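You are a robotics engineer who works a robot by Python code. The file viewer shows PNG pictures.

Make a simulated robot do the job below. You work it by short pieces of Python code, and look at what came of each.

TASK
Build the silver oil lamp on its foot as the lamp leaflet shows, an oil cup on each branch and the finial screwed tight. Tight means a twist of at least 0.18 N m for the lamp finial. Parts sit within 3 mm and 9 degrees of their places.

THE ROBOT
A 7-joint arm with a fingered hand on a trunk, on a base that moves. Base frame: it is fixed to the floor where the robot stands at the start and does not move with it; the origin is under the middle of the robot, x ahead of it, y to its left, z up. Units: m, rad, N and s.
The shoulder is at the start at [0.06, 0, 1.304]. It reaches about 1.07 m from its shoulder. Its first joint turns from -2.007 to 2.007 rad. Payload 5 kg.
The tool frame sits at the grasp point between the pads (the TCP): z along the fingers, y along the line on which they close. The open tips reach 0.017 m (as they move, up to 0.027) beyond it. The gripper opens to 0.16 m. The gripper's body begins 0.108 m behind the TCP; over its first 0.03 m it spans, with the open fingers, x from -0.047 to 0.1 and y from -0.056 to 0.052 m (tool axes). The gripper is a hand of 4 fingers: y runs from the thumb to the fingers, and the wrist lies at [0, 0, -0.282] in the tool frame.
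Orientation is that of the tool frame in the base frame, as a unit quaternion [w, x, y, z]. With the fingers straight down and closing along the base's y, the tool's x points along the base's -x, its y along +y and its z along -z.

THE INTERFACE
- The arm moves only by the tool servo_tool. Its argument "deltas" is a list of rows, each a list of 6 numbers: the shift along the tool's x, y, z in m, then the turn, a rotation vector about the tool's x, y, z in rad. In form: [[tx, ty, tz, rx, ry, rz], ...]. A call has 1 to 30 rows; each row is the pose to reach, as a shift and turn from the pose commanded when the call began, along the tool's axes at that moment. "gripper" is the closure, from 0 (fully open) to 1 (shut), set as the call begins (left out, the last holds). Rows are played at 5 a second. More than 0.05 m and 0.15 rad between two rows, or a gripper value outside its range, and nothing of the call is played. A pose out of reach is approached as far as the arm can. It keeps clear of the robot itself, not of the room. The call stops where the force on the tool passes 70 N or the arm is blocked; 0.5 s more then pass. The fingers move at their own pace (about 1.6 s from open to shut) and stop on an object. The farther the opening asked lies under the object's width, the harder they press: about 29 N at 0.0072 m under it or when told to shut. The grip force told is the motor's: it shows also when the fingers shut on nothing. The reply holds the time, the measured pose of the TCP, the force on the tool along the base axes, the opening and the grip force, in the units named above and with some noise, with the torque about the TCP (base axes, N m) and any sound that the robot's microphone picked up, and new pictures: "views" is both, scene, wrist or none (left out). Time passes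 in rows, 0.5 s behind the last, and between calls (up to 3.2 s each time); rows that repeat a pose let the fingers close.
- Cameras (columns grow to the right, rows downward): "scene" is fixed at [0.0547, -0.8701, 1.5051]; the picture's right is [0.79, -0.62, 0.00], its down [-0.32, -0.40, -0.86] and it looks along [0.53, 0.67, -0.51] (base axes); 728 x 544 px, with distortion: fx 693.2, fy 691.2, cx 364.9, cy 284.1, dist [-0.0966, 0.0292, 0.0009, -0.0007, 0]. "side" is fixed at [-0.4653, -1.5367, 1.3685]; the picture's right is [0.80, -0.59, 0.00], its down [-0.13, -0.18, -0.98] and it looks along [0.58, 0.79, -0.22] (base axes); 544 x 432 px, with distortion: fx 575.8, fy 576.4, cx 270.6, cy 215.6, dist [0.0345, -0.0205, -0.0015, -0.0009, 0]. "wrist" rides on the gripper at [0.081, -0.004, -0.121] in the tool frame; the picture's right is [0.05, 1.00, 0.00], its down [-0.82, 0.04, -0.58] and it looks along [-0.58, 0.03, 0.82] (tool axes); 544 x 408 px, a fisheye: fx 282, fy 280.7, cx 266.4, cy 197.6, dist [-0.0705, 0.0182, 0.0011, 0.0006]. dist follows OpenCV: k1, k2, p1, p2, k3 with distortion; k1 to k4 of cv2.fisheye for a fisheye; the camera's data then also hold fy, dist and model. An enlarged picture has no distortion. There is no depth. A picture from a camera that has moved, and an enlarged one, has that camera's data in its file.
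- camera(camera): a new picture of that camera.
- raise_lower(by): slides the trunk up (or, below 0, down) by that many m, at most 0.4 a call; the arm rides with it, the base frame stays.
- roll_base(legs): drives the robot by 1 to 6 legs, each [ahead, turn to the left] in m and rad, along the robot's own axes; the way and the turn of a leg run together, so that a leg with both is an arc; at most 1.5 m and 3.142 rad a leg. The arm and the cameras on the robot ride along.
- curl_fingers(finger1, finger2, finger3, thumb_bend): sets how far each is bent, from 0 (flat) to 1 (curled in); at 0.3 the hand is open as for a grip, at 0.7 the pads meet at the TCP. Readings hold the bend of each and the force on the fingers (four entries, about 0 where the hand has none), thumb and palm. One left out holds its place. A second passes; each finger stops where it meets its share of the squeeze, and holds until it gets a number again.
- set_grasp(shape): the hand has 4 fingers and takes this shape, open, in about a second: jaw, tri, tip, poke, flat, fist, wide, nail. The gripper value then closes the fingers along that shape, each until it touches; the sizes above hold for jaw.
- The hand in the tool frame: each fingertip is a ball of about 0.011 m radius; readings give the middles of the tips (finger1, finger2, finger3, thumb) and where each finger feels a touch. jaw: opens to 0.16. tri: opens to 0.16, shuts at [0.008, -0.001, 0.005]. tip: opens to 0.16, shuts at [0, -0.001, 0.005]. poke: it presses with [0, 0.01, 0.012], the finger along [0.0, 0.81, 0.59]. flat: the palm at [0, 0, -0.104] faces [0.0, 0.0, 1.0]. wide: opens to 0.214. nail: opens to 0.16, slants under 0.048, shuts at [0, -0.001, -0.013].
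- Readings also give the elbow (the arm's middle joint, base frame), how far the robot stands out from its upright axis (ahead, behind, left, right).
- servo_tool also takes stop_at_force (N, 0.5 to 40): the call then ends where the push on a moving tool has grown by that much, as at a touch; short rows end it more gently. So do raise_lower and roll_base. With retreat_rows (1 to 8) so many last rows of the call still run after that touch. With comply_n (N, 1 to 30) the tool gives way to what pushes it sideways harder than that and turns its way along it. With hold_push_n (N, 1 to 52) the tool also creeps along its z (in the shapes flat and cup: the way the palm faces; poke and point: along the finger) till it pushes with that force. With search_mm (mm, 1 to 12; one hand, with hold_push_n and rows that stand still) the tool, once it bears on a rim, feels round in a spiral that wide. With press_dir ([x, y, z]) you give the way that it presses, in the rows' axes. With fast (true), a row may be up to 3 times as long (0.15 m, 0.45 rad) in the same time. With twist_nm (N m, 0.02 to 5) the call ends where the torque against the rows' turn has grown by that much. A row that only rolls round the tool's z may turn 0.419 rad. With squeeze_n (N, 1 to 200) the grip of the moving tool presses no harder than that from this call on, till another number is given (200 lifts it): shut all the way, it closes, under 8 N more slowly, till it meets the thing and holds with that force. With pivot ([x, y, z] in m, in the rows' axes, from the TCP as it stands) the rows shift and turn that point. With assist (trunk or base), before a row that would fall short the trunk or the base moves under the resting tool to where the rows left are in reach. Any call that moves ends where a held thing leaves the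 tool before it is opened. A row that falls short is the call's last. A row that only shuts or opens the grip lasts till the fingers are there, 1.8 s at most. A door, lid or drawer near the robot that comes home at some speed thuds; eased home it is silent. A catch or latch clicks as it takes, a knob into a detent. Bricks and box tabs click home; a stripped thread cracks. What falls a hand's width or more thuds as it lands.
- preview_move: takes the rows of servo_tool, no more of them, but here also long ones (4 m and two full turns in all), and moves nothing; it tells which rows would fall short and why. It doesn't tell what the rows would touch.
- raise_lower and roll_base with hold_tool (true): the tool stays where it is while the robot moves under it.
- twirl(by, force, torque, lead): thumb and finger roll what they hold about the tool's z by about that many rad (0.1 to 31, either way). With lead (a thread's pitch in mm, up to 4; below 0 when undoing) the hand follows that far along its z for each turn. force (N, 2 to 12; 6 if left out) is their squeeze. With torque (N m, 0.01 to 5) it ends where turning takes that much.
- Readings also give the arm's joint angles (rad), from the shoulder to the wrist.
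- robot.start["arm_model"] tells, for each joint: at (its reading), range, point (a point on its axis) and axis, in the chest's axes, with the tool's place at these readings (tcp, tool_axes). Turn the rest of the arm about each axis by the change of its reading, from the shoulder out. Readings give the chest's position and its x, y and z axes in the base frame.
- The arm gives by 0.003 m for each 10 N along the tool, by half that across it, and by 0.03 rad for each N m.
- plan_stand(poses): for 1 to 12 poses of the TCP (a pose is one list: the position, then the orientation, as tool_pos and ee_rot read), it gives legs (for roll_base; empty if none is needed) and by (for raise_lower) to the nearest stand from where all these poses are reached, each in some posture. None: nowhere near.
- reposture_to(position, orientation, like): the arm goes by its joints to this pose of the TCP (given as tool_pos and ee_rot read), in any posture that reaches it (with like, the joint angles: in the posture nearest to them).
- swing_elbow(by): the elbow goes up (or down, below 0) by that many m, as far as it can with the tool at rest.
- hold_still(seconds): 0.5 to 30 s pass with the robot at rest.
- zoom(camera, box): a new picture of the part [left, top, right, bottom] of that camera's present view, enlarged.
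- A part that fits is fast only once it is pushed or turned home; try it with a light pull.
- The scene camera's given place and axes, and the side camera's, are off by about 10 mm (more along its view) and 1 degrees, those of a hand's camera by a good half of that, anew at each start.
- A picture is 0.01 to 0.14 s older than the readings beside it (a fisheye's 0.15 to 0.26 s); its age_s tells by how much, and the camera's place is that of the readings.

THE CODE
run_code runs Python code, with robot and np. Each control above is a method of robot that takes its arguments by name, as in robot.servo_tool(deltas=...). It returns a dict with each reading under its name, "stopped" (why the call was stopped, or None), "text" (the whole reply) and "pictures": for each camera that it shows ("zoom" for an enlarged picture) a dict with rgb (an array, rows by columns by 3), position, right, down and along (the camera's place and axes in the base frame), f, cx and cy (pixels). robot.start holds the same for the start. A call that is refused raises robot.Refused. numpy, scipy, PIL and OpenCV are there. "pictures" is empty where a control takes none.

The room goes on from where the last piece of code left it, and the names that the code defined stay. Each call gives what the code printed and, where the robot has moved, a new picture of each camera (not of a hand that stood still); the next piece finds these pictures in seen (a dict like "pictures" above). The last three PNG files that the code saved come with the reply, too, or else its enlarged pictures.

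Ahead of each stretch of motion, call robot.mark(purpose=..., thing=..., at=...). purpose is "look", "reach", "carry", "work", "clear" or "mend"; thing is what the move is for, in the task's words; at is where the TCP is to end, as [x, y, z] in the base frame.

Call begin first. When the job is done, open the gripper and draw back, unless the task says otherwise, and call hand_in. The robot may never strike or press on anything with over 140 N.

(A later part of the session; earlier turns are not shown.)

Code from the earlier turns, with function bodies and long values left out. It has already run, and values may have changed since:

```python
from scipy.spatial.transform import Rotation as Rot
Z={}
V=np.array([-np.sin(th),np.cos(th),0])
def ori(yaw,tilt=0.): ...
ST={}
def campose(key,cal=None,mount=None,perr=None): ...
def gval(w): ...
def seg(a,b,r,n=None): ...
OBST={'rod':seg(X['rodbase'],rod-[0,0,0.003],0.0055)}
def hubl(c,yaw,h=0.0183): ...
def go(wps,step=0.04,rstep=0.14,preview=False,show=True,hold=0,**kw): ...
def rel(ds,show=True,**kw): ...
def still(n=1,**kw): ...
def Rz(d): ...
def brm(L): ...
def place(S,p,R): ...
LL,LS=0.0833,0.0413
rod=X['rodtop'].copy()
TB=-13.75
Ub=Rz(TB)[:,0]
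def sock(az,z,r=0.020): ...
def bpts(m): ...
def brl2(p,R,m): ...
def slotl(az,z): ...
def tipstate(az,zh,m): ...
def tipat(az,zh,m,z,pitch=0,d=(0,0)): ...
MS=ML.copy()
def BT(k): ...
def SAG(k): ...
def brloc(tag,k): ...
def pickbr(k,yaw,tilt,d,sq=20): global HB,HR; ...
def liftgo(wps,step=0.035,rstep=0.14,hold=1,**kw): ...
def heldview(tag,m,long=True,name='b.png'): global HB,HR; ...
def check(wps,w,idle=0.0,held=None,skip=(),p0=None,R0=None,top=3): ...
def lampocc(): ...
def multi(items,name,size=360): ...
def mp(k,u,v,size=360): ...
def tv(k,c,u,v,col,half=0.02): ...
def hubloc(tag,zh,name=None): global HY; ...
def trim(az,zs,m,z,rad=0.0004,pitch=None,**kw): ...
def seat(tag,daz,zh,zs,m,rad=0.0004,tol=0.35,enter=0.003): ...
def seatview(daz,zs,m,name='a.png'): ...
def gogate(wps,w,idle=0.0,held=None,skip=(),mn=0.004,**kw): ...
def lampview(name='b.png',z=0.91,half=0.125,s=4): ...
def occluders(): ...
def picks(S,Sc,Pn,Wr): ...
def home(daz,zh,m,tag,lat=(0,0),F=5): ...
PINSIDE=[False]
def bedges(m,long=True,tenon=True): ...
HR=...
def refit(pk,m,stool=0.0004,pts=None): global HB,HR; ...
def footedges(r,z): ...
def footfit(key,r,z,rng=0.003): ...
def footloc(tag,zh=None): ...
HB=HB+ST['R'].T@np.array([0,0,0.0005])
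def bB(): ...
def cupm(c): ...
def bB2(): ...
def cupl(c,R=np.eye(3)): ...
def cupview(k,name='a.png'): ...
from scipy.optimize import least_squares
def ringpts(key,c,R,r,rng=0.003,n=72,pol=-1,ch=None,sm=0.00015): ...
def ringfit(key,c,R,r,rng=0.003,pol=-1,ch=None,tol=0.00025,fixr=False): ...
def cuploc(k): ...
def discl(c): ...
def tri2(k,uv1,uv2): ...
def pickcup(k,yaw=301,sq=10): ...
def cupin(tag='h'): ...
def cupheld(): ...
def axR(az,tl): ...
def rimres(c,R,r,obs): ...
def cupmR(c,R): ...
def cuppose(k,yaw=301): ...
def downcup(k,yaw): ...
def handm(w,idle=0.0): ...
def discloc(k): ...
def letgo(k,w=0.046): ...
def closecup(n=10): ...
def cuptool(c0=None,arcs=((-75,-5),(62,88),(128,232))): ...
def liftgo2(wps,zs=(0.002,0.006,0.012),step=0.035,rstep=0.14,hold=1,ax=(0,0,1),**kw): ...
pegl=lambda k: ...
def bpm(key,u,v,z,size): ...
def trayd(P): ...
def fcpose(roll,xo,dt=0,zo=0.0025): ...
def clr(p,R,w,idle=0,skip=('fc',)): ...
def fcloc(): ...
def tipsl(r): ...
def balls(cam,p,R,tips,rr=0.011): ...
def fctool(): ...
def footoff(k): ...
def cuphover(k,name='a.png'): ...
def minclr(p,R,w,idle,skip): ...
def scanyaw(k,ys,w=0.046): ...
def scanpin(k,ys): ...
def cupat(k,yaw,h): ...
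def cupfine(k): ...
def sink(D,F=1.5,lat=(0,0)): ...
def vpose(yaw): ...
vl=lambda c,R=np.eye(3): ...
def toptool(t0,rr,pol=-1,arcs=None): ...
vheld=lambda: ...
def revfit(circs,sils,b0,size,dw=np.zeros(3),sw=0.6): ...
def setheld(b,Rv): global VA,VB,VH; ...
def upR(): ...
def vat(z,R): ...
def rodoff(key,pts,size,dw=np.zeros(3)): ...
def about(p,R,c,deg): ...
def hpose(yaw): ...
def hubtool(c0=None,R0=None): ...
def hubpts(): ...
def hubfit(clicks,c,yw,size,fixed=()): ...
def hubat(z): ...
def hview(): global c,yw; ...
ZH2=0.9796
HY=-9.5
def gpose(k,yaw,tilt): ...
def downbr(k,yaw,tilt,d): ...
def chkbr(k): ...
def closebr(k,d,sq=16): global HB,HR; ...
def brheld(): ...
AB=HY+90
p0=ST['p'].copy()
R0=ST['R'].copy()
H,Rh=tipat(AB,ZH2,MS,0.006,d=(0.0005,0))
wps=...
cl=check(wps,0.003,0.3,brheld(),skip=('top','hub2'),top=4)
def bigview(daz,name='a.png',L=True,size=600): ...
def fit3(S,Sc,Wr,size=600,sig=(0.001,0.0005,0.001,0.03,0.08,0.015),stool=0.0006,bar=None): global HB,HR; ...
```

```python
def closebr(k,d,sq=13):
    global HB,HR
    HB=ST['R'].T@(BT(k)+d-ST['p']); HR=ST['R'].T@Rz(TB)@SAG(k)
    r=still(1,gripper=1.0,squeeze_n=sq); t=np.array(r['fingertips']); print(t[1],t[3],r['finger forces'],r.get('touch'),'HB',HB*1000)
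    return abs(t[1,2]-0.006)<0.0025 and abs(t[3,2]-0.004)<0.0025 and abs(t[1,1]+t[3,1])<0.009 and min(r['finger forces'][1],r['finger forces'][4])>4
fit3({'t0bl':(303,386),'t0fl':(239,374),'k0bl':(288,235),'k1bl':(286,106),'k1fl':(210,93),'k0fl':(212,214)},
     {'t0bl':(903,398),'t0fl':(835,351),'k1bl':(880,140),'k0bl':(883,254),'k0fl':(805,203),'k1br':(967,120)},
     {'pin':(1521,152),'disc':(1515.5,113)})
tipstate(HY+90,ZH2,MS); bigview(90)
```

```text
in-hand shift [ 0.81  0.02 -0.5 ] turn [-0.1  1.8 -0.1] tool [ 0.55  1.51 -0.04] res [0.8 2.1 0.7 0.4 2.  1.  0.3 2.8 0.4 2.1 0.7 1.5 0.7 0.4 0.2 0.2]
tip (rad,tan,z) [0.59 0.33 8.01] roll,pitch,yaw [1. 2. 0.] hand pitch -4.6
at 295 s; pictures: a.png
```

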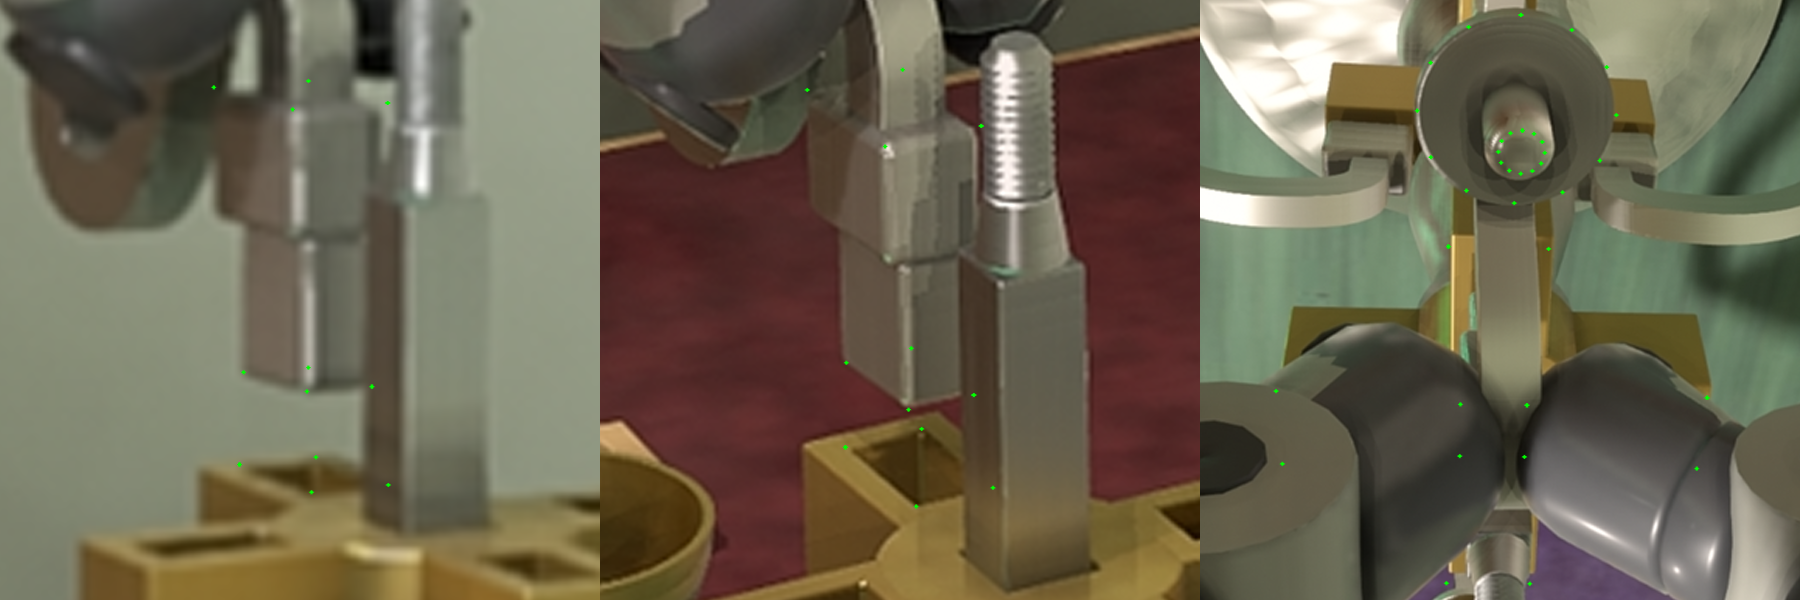

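```python
ST['p']=ST['p']-np.array([0.00055,0.00151,0])*0.8
bigview(90,L=False)
fit3({'t0bl':(305,386),'t0fl':(241,374),'k0bl':(290,235),'k1bl':(288,106),'k0fl':(214,214)},{},{},bar=None) if False else None
HB=HB+ST['R'].T@(np.array([0.00055,0.00151,0])*0.5)
t=tipstate(HY+90,ZH2,MS)
def lower(daz,z,rad=0.0002,level=0.0):
    az=HY+daz; Rb=ST['R']@HR; e=Rot.from_matrix(Rz(az).T@Rb).as_rotvec()*level; Q=Rz(az)@Rot.from_rotvec(-e).as_matrix()@Rz(az).T
    R=Q@ST['R']; tip=HB+HR@np.array([0,0,-MS[2]]); t0=ST['p']+ST['R']@tip; t1=sock(az,ZH2+z,0.02+rad)
    mid=np.r_[t1[:2],t0[2]*0.45+t1[2]*0.55]
    return go([(mid-R@tip,R),(t1-R@tip,R)],step=0.0025,rstep=0.02,hold=1)
r=lower(90,0.0013,level=0.6); hubloc('s2b',ZH2); tipstate(HY+90,ZH2,MS)
def nearview(daz,name='a.png',size=600):
    az=HY+daz; b=ST['p']+ST['R']@HB; Rb=ST['R']@HR; ls=brl2(b,Rb,MS); c=sock(az,ZH2+0.004)
    multi([('side',c,0.015,ls[:1]),('scene',c,0.015,ls[:1]),('wrist',c+[0,0,0.008],0.025,hubl(np.r_[rod[:2],ZH2],HY)[::5]+ls[:1])],name,size=size)
nearview(90)
```

```text
tip (rad,tan,z) [0.12 0.42 8.01] roll,pitch,yaw [1. 2. 0.] hand pitch -4.6
t 296.6 p [0.7058, 0.0304, 1.0212] F [0.4, 0.4, -0.8] M [-0.01, 0.04, -0.01] w 0.0026 gf 12.7 stop None 
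   vs commanded [1.4334 2.0971 0.1275] [-0.0016 -0.0015  0.0042]
   q [0.749, 0.508, 0.304, 2.138, -0.607, 0.579, 0.365]
  hub seen at [-0.6   0.98  0.24] dyaw -0.2 q 1.5 n 64
tip (rad,tan,z) [ 0.89 -1.55  1.16] roll,pitch,yaw [0.3 0.9 0.4] hand pitch -3.4
at 297 s; pictures: scene, wrist, side, a.png
```

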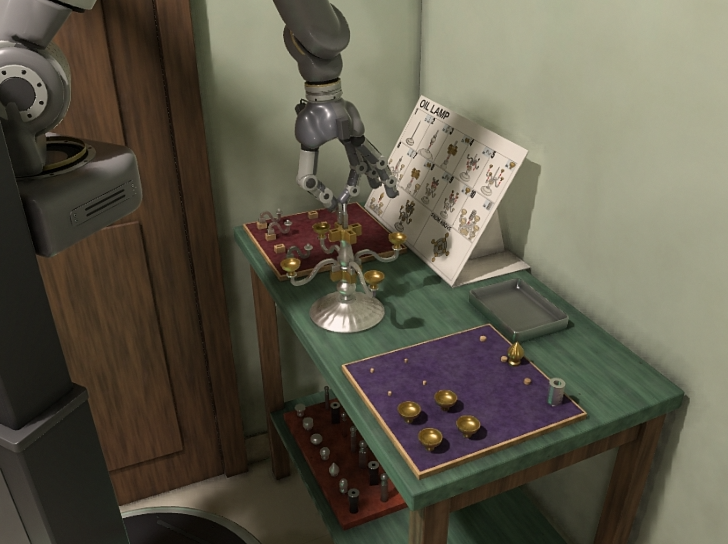

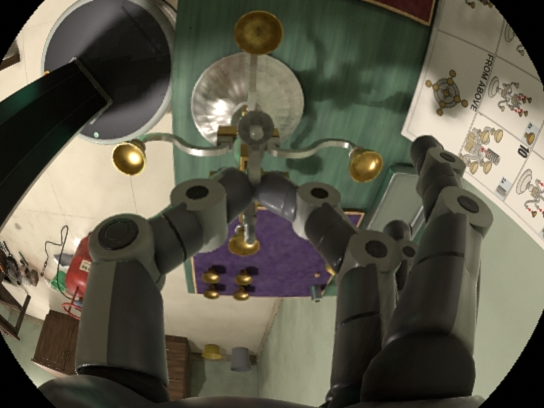

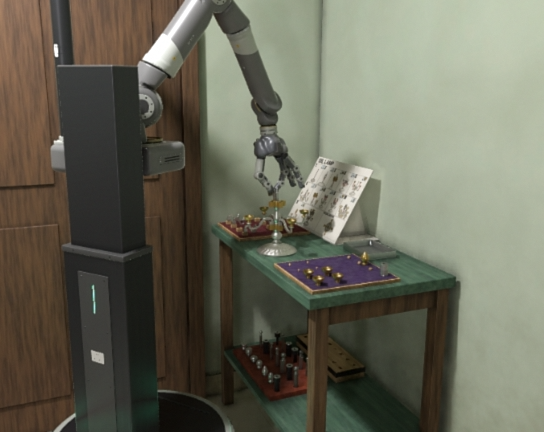

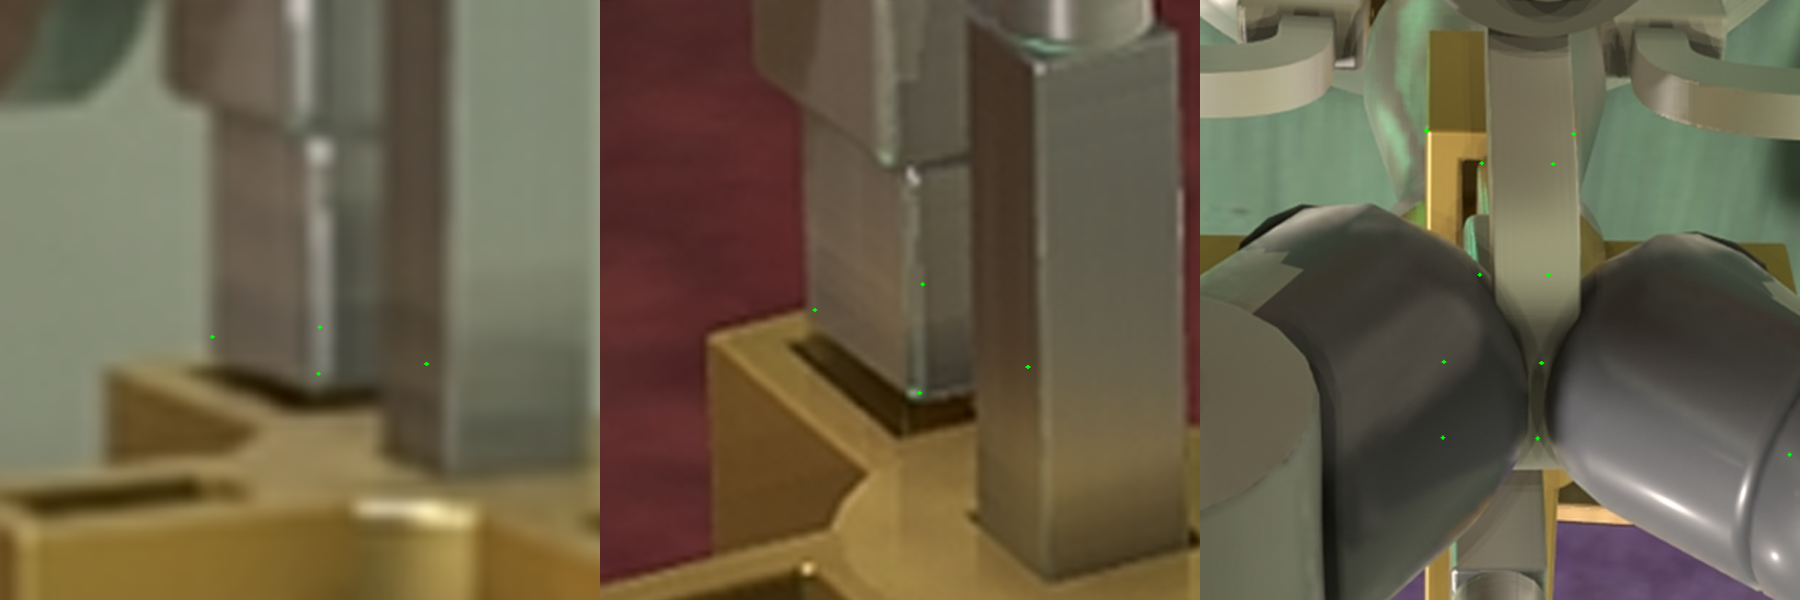

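```python
def sweepin(daz,lat,D,F=2.0,first=0.0003):
    c=Rz(HY+daz)@np.r_[lat,0]/1000; n=int(np.ceil((D-0.001)/0.001))
    return rel([c*0.6+[0,0,-first],c+[0,0,-0.0008]]+[c*1.1+[0,0,-0.001-(D-0.001)*(i+1)/n] for i in range(n)],stop_at_force=F)
r=sweepin(90,(-0.5,1.15),0.0045); hubloc('s2c',ZH2); tipstate(HY+90,ZH2,MS); nearview(90)
```

```text
t 298.1 p [0.7054, 0.0283, 1.0175] F [-0.1, -0.5, -0.3] M [-0.01, 0.02, 0.03] w 0.0026 gf 12.8 stop None 
   vs commanded [ 0.0941 -0.6246  1.552 ] [ 0.0003 -0.0007  0.0005]
  hub seen at [-0.34 -0.12 -0.01] dyaw 0.2 q 2.0 n 62
tip (rad,tan,z) [ 0.23 -0.79 -2.55] roll,pitch,yaw [0.3 0.9 0.3] hand pitch -3.4
at 298 s; pictures: scene, wrist, side, a.png
```

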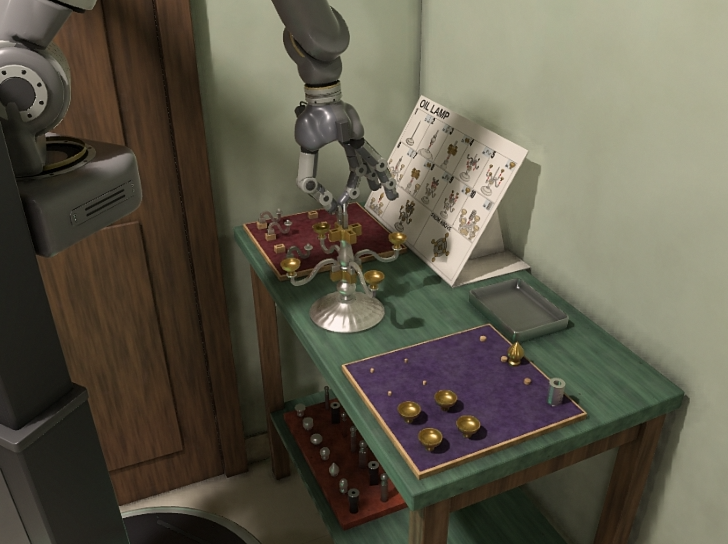

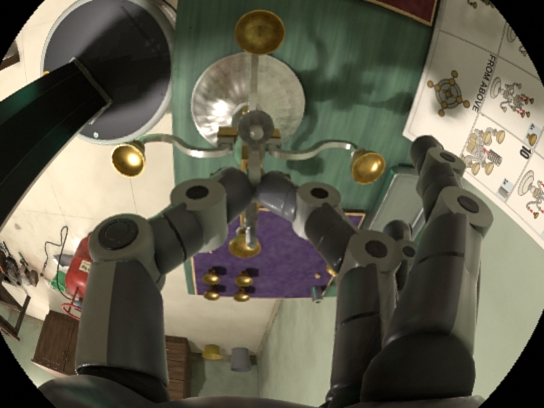

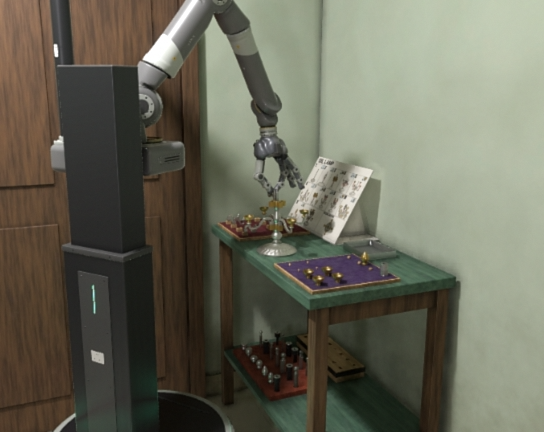

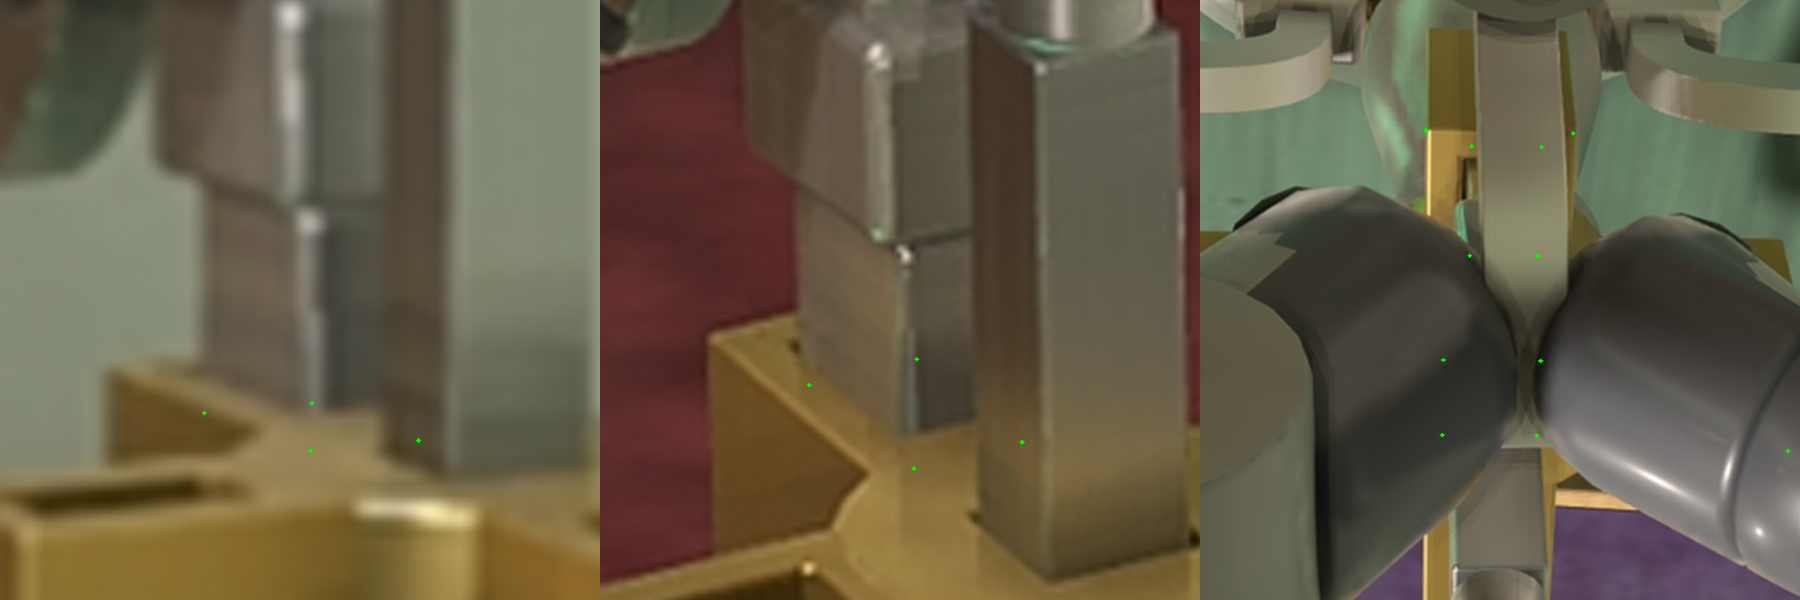

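```python
def home2(daz,lat=(0,0),extra=0.0006,F=3):
    t=tipstate(HY+daz,ZH2,MS); D=t[2]/1000+MS[2]+extra; n=int(np.ceil(D/0.0016)); c=Rz(HY+daz)@np.r_[lat,0]/1000
    r=rel([c*min(1,(i+1)/2)+[0,0,-D*(i+1)/n] for i in range(n)],stop_at_force=F); tipstate(HY+daz,ZH2,MS); nearview(daz,size=420); return r
r=home2(90,lat=(-0.2,0.4))
```

```text
tip (rad,tan,z) [ 0.23 -0.79 -2.55] roll,pitch,yaw [0.3 0.9 0.3] hand pitch -3.4
t 300.2 p [0.7019, 0.0295, 1.0057] F [0.4, 0.1, 1.2] M [-0.01, -0.03, 0.02] w 0.0028 gf 12.8 stop stopped in row 7: the force on the tool changed by as much as was asked; the commanded pose now lies on the row's line, as far along as the tool got 
tip (rad,tan,z) [  0.55   2.42 -12.98] roll,pitch,yaw [0.3 0.9 0.3] hand pitch -3.5
at 300 s; pictures: scene, wrist, side, a.png
```

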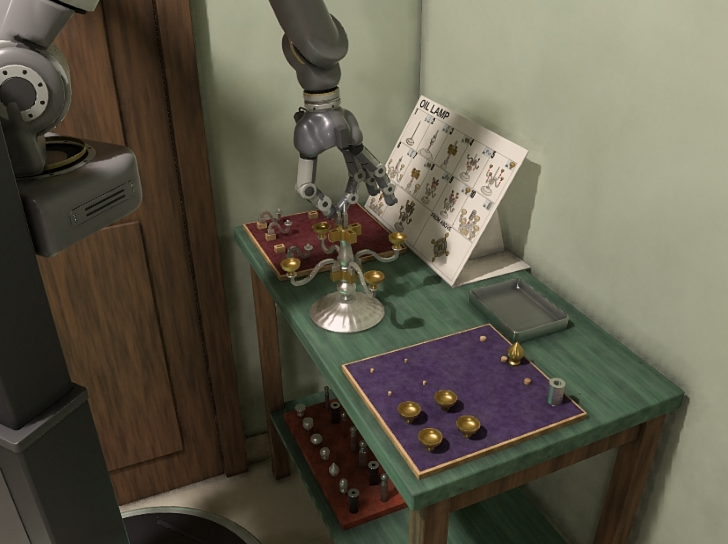

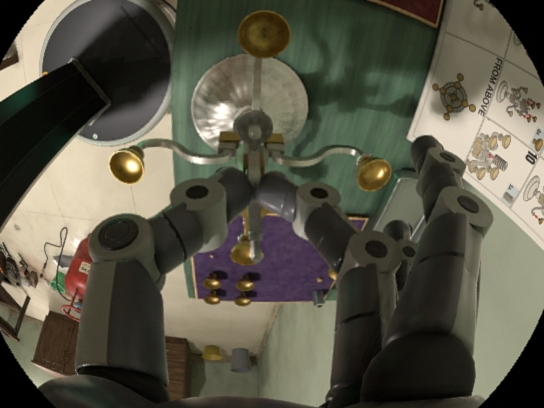

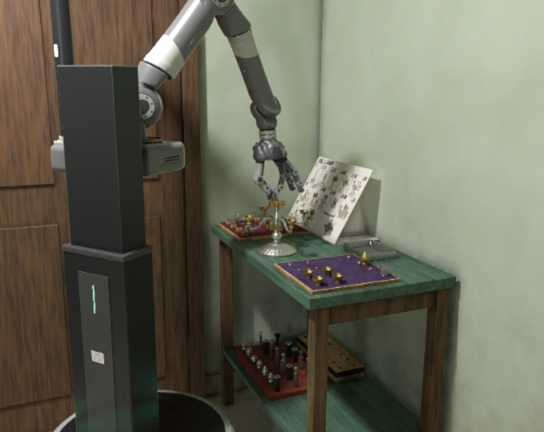

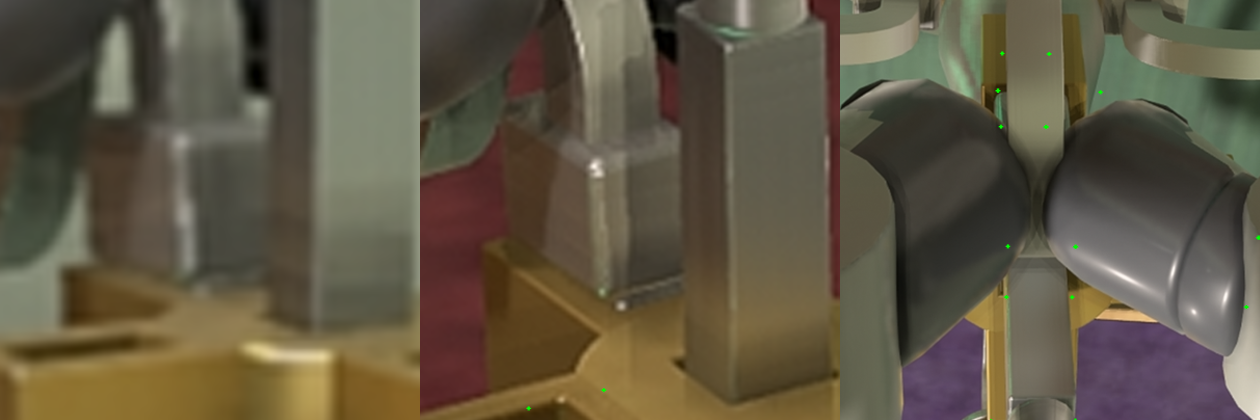

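```python
def letgobr(daz,name):
    robot.mark(purpose='clear',thing='short branch',at=[float(a) for a in ST['p']+[0,0,0.05]])
    r=still(1,gripper=gval(0.026)); OBST[name]=place(brm(0.0432),sock(HY+daz,ZH2),Rz(HY+daz))
    c=sock(HY+daz,ZH2+0.008); multi([(cam,c,0.025,[]) for cam in ('side','scene')],'b.png',size=400); return r
r=letgobr(90,'SB')
PINSIDE[0]=False
G,Rg=gpose('s3',360+TB,-8); p0=ST['p'].copy(); R0=ST['R'].copy()
print([minclr(G,Rg,*x,('s3',)) for x in ((0.022,0),(0.004,0.1),(0.004,0.2),(0.004,0.3))])
wps=[(p0+[0,0.002,0.03],R0),(p0+[0.004,0.04,0.05],ori(270,2)),(np.array([0.73,0.19,1.02]),ori(310,-3)),(G+[-0.004,-0.02,0.09],ori(342,-7)),(G+[0,0,0.05],Rg),(G+[0,0,0.026],Rg)]
robot.mark(purpose='reach',thing='short branch',at=[float(a) for a in G])
r=gogate(wps,0.026,0,hold=1)
d,dy=brloc('s3','s3')
```

```text
t 301.7 p [0.7018, 0.0295, 1.0054] F [0.22, -0.23, 0.47] M [-0.02, -0.03, -0.02] w 0.0263 gf 0.0 stop None 
   vs commanded [-0.1286  0.0177 -0.3133] [ 0.0002  0.0001 -0.0001]
[(np.float64(0.008686949848744402), 's4'), (np.float64(0.015318991167752273), 's4'), (np.float64(0.015318991167752273), 's4'), (np.float64(0.008101185544616266), 's4')]
  check: SB 7mm @0.00 [0.    0.024 0.005]; s3 18mm @0.99 [ 0.    -0.024  0.004]; rod 21mm @0.00 [0.    0.024 0.005]
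t 305.4 p [0.7506, 0.3294, 0.8793] F [0.5, 0.8, -0.6] M [-0.02, 0.0, -0.02] w 0.0265 gf 0.2 stop None 
   vs commanded [ 1.4288  1.7892 -1.2132] [ 0.0042 -0.0031 -0.0008]
   q [0.463, 1.127, 0.602, 1.588, -0.873, 0.829, -0.707]
  branch seen at [1.08 1.02 0.  ] dyaw -0.2 q 3.0 n 172
at 305 s; pictures: scene, wrist, side, b.png, a.png
```

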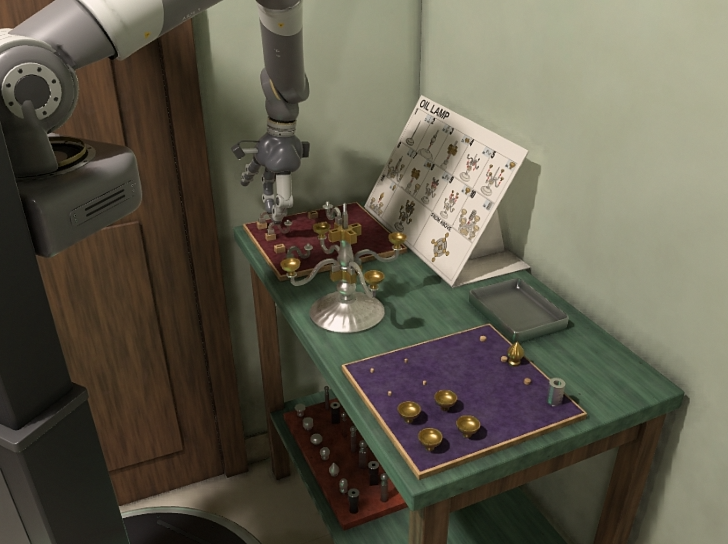

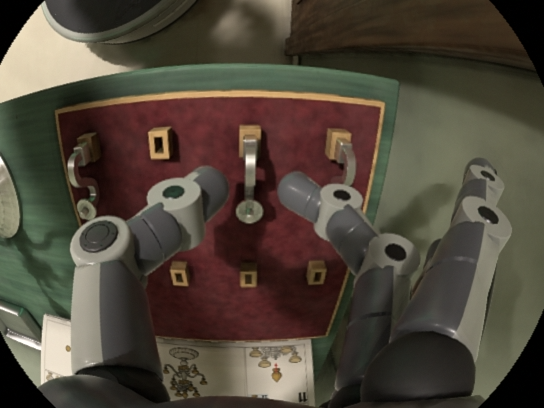

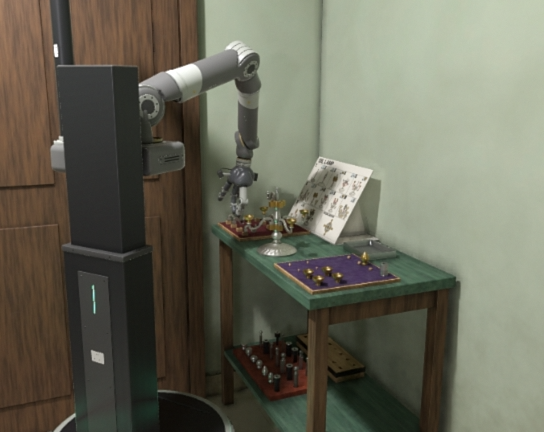

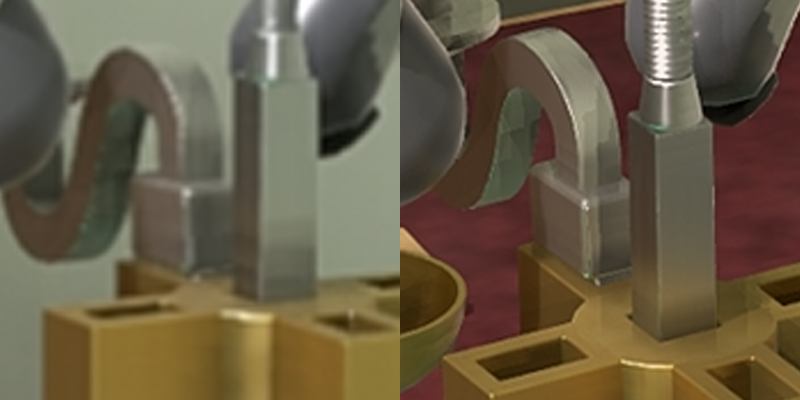

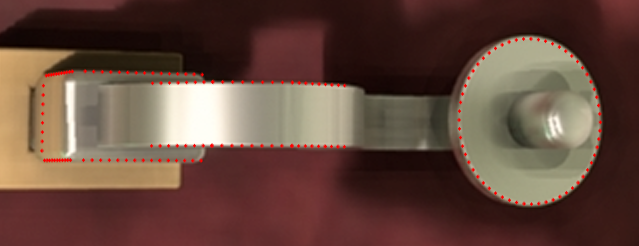

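```python
d=downbr('s3',360+TB,-8,d)
```

```text
t 306.7 p [0.7523, 0.3287, 0.8555] F [0.2, -1.3, 0.3] M [0.02, 0.04, 0.0] w 0.0215 gf 0.1 stop None 
   q [0.445, 1.173, 0.579, 1.555, -0.88, 0.817, -0.705]
  branch seen at [1.44 2.16 0.  ] dyaw -0.1 q 3.6 n 172
  pinch point in tool [ 1.09 -0.23  6.82]
at 307 s; pictures: scene, wrist, side, a.png, b.png
```

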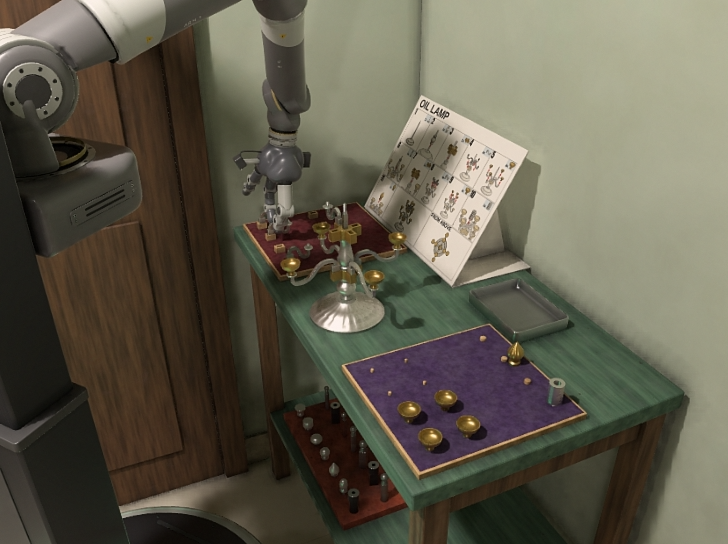

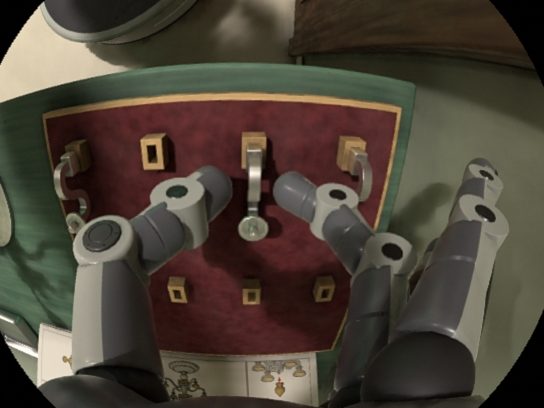

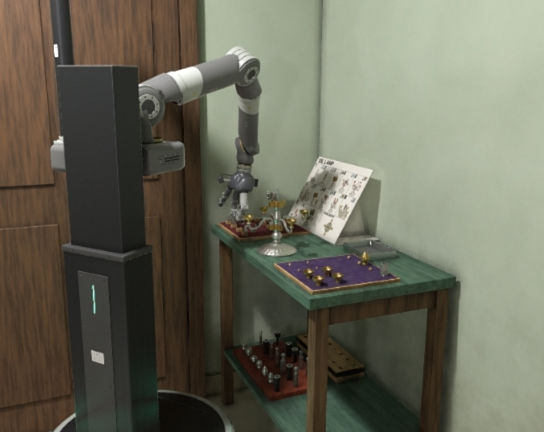

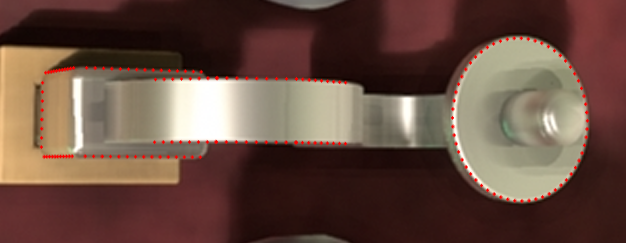

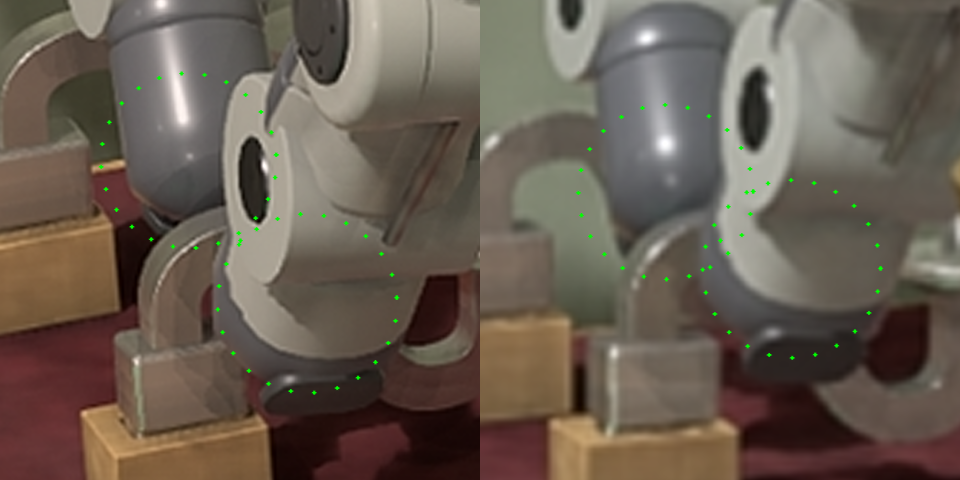

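```python
r=rel([[0,0,-0.0012],[0,0,-0.002]])
d=chkbr('s3'); pc=BT('s3')+0.0105*Ub+[0,0,0.0228]; tz=((pc+d-ST['p'])@ST['R'])[2]
if 0.003<tz<0.0063:
    ok=closebr('s3',d); print(ok); heldview('s3',MS,False,name='a.png')
```

```text
t 307.4 p [0.7505, 0.327, 0.8532] F [0.5, 0.6, -0.1] M [-0.01, -0.02, -0.01] w 0.0215 gf 0.0 stop None 
   vs commanded [-1.7504 -1.5173  0.2011] [-0.0003 -0.0002  0.0001]
  branch seen at [1.13 1.56 0.  ] dyaw -0.1 q 3.2 n 172
  pinch point in tool [1.01 0.24 4.92]
t 309.1 p [0.7504, 0.3272, 0.8527] F [0.13, 0.01, -0.06] M [0.02, -0.01, 0.03] w 0.0027 gf 13.5 stop None 
   vs commanded [-0.9454 -0.6063 -0.4095] [0.0001 0.0011 0.    ]
[-0.0002  0.0118  0.0053] [ 0.0005 -0.0119  0.0039] [0.0, 11.2, 0.0, 0.0, 11.1, 0.0] [None, [-0.0002, 0.0041, 0.005], None, [0.0003, -0.0019, 0.0041]] HB [ 8.2119 -1.1392 28.9221]
True
  in hand: shift [ 0.28 -0.08 -0.02] turn [ 0.6 -2.2  0. ] score 2.70 tip in tool [ 5.5  -2.28 41.7 ]
at 309 s; pictures: scene, wrist, side, b.png, a.png
```

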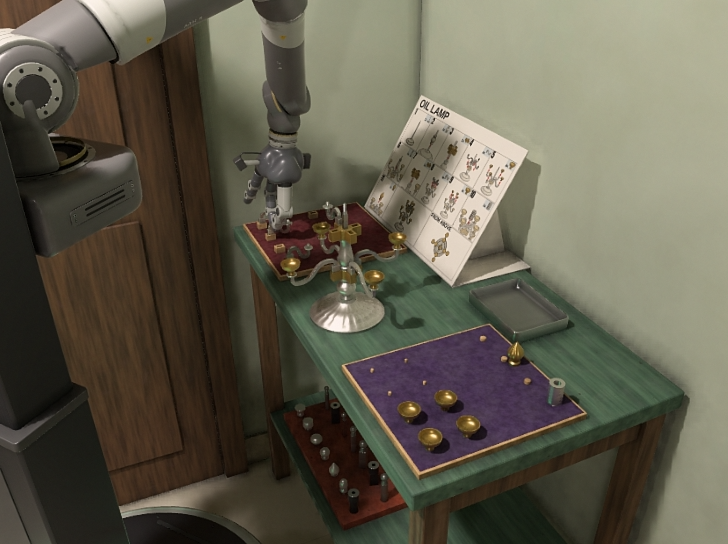

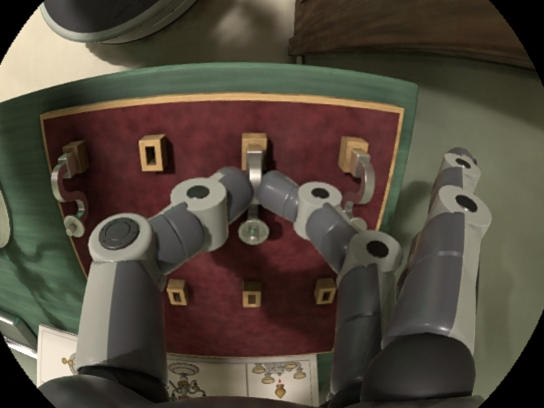

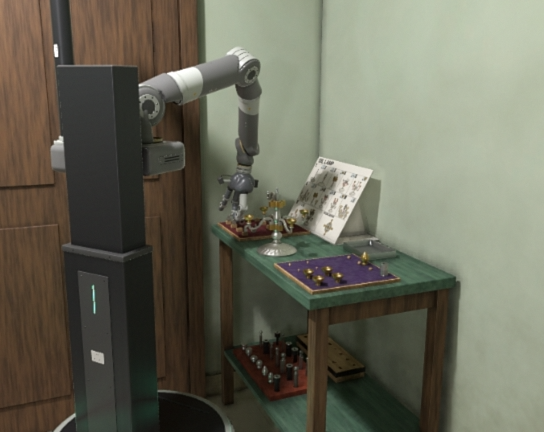

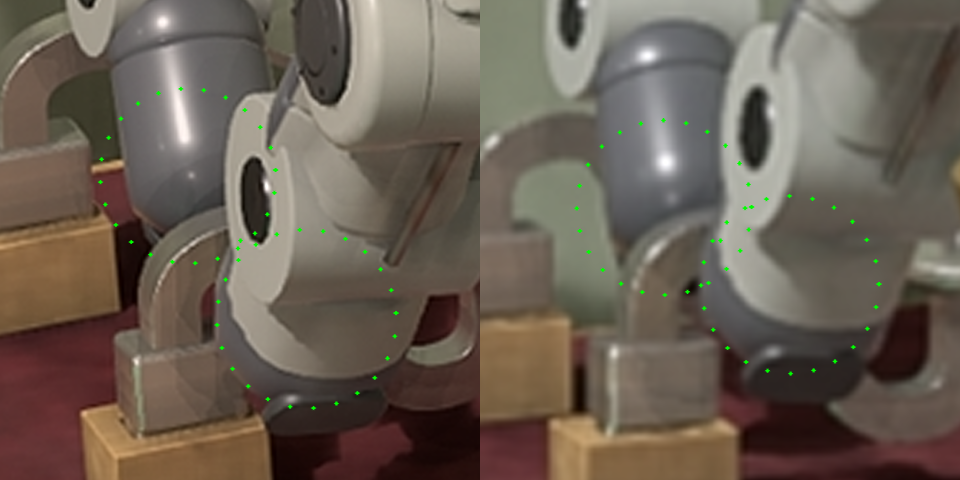

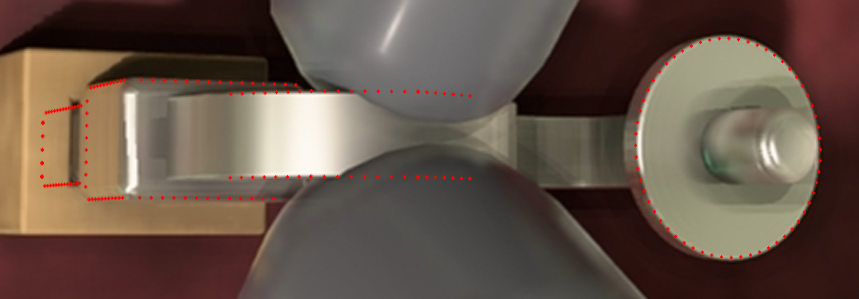

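```python
HB=np.array([0.0084,-0.0012,0.0289]); HR=ST['R'].T@Rz(TB)@SAG('s3')
OBST.pop('s3',None); p0=ST['p'].copy(); R0=ST['R'].copy()
H,Rh=tipat(HY,ZH2,MS,0.0055,d=(0.0005,0))
wps=[(p0+[0,-0.004,0.06],R0),(np.array([0.755,0.24,1.01]),R0),(np.array([0.76,0.1,1.07]),Rh),(H+[0.012,0.02,0.028],Rh),(H+[0.001,0,0.008],Rh),(H,Rh)]
cl=check(wps,0.003,0.3,brheld(),skip=('top','hub2'),top=4)
if cl>0.003:
    robot.mark(purpose='carry',thing='short branch',at=[float(a) for a in H-[0,0,0.018]])
    r=liftgo2(wps,zs=(0.003,0.008,0.014,0.02)); print(r['fingertips'],r['finger forces'])
    hubloc('s3',ZH2); tipstate(HY,ZH2,MS); bigview(0)
    b=ST['p']+ST['R']@HB; ls=brl2(b,ST['R']@HR,MS); multi([(cam,b+Rz(HY)@np.array([0.02,0,0.005]),0.035,ls) for cam in ('side','scene')],'b.png',size=560) if False else None
```

```text
check: rod 6mm @0.99 [ 0.012 -0.001  0.024]; s4 10mm @0.00 [-0.03   0.092  0.006]; SB 16mm @0.99 [ 0.007 -0.002  0.037]; Vase 27mm @0.99 [ 0.007 -0.002  0.037]
t 313.5 p [0.7333, -0.0069, 1.0249] F [0.0, 0.2, -0.9] M [-0.01, -0.01, 0.0] w 0.0026 gf 13.2 stop None 
   vs commanded [ 1.5368  0.4293 -0.0371] [-0.0035 -0.0019  0.0029]
   q [1.189, 0.761, 0.726, 1.866, -0.833, 1.025, -1.414]
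[[0.03, 0.096, 0.0039], [-0.0002, 0.0118, 0.0053], [-0.03, 0.0937, 0.0047], [0.0005, -0.0119, 0.0039]] [0.0, 11.2, 0.0, 0.0, 11.2, 0.1]
  hub seen at [ 1.17  0.19 -0.15] dyaw 2.0 q 2.1 n 220
tip (rad,tan,z) [ 0.47 -0.77  5.6 ] roll,pitch,yaw [-0.2 -0.1 -1.8] hand pitch -7.1
at 314 s; pictures: scene, wrist, side, a.png
```

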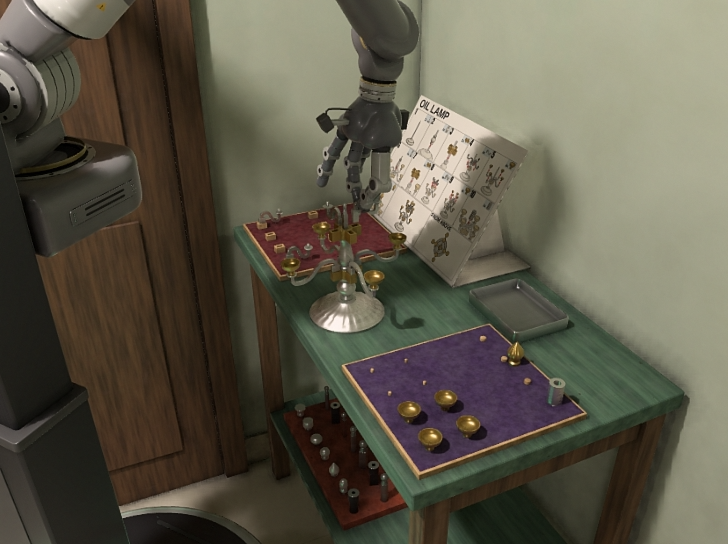

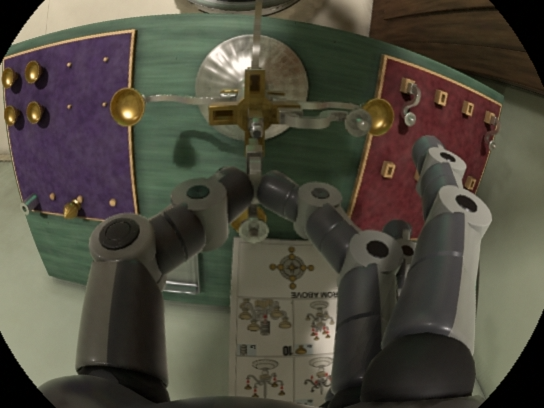

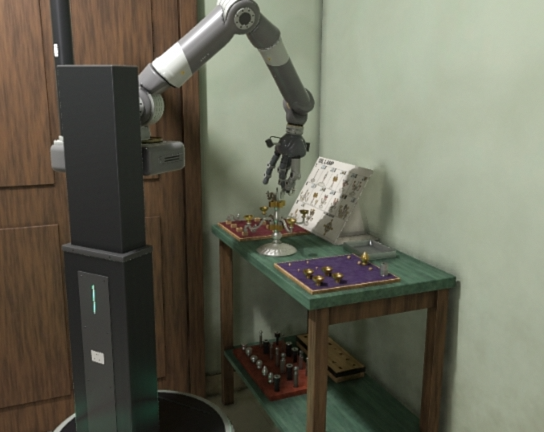

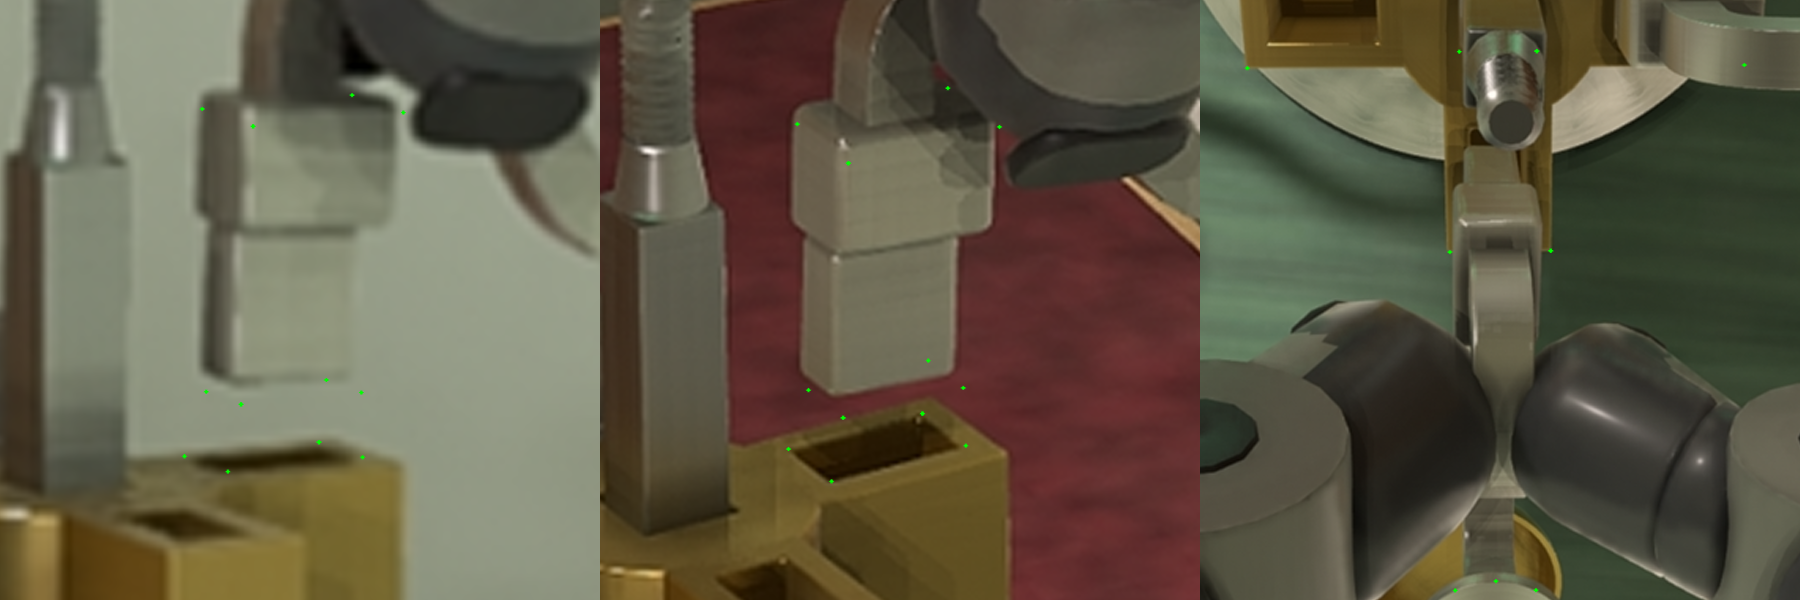

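```python
fit3({'t0br':(233,384),'t0bl':(203,371),'t0fr':(350,376),'k0br':(238,229),'k0bl':(198,213),'k0fr':(394,222),'k1br':(243,110),'k1bl':(199,94),'k1fr':(397,99)},
     {'t0br':(833,396),'t0bl':(801,369),'t0fr':(954,370),'k0br':(838,254),'k0bl':(792,221),'k0fr':(993,222),'k1br':(843,143),'k1bl':(792,109)},
     {'t0br':(1464,148),'t0bl':(1515,149),'k0br':(1455,183),'k0bl':(1537,185)},bar=[(0.0432,0,0.0172)],stool=0.0003,sig=(0.0012,0.0006,0.0015,0.03,0.08,0.015))
t=tipstate(HY,ZH2,MS)
r=lower(0,0.0013,level=0.7); hubloc('s3b',ZH2); tipstate(HY,ZH2,MS); nearview(0)
```

```text
in-hand shift [ 0.85  0.17 -1.4 ] turn [1.2 0.8 0.2] tool [0.32 0.35 0.11] res [1.  0.7 1.5 2.1 1.1 0.9 1.6 1.1 1.9 0.8 1.3 0.9 3.4 1.9 2.6 0.8 0.7 1.1 0.6 1.4 1.8 0.1]
tip (rad,tan,z) [-0.41 -0.95  7.34] roll,pitch,yaw [-1.3  0.6 -1.9] hand pitch -7.1
t 315.1 p [0.732, -0.006, 1.0187] F [0.9, 0.1, -0.5] M [-0.01, 0.0, 0.03] w 0.0026 gf 13.2 stop None 
   vs commanded [ 0.0381  0.3837 -0.4977] [ 0.0038 -0.0028 -0.0059]
   q [1.206, 0.771, 0.733, 1.878, -0.827, 0.991, -1.428]
  hub seen at [ 0.73 -0.18  0.38] dyaw -0.5 q 2.1 n 220
tip (rad,tan,z) [-0.47  0.77  0.55] roll,pitch,yaw [-0.2  0.1 -0.3] hand pitch -6.6
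at 315 s; pictures: scene, wrist, side, a.png
```

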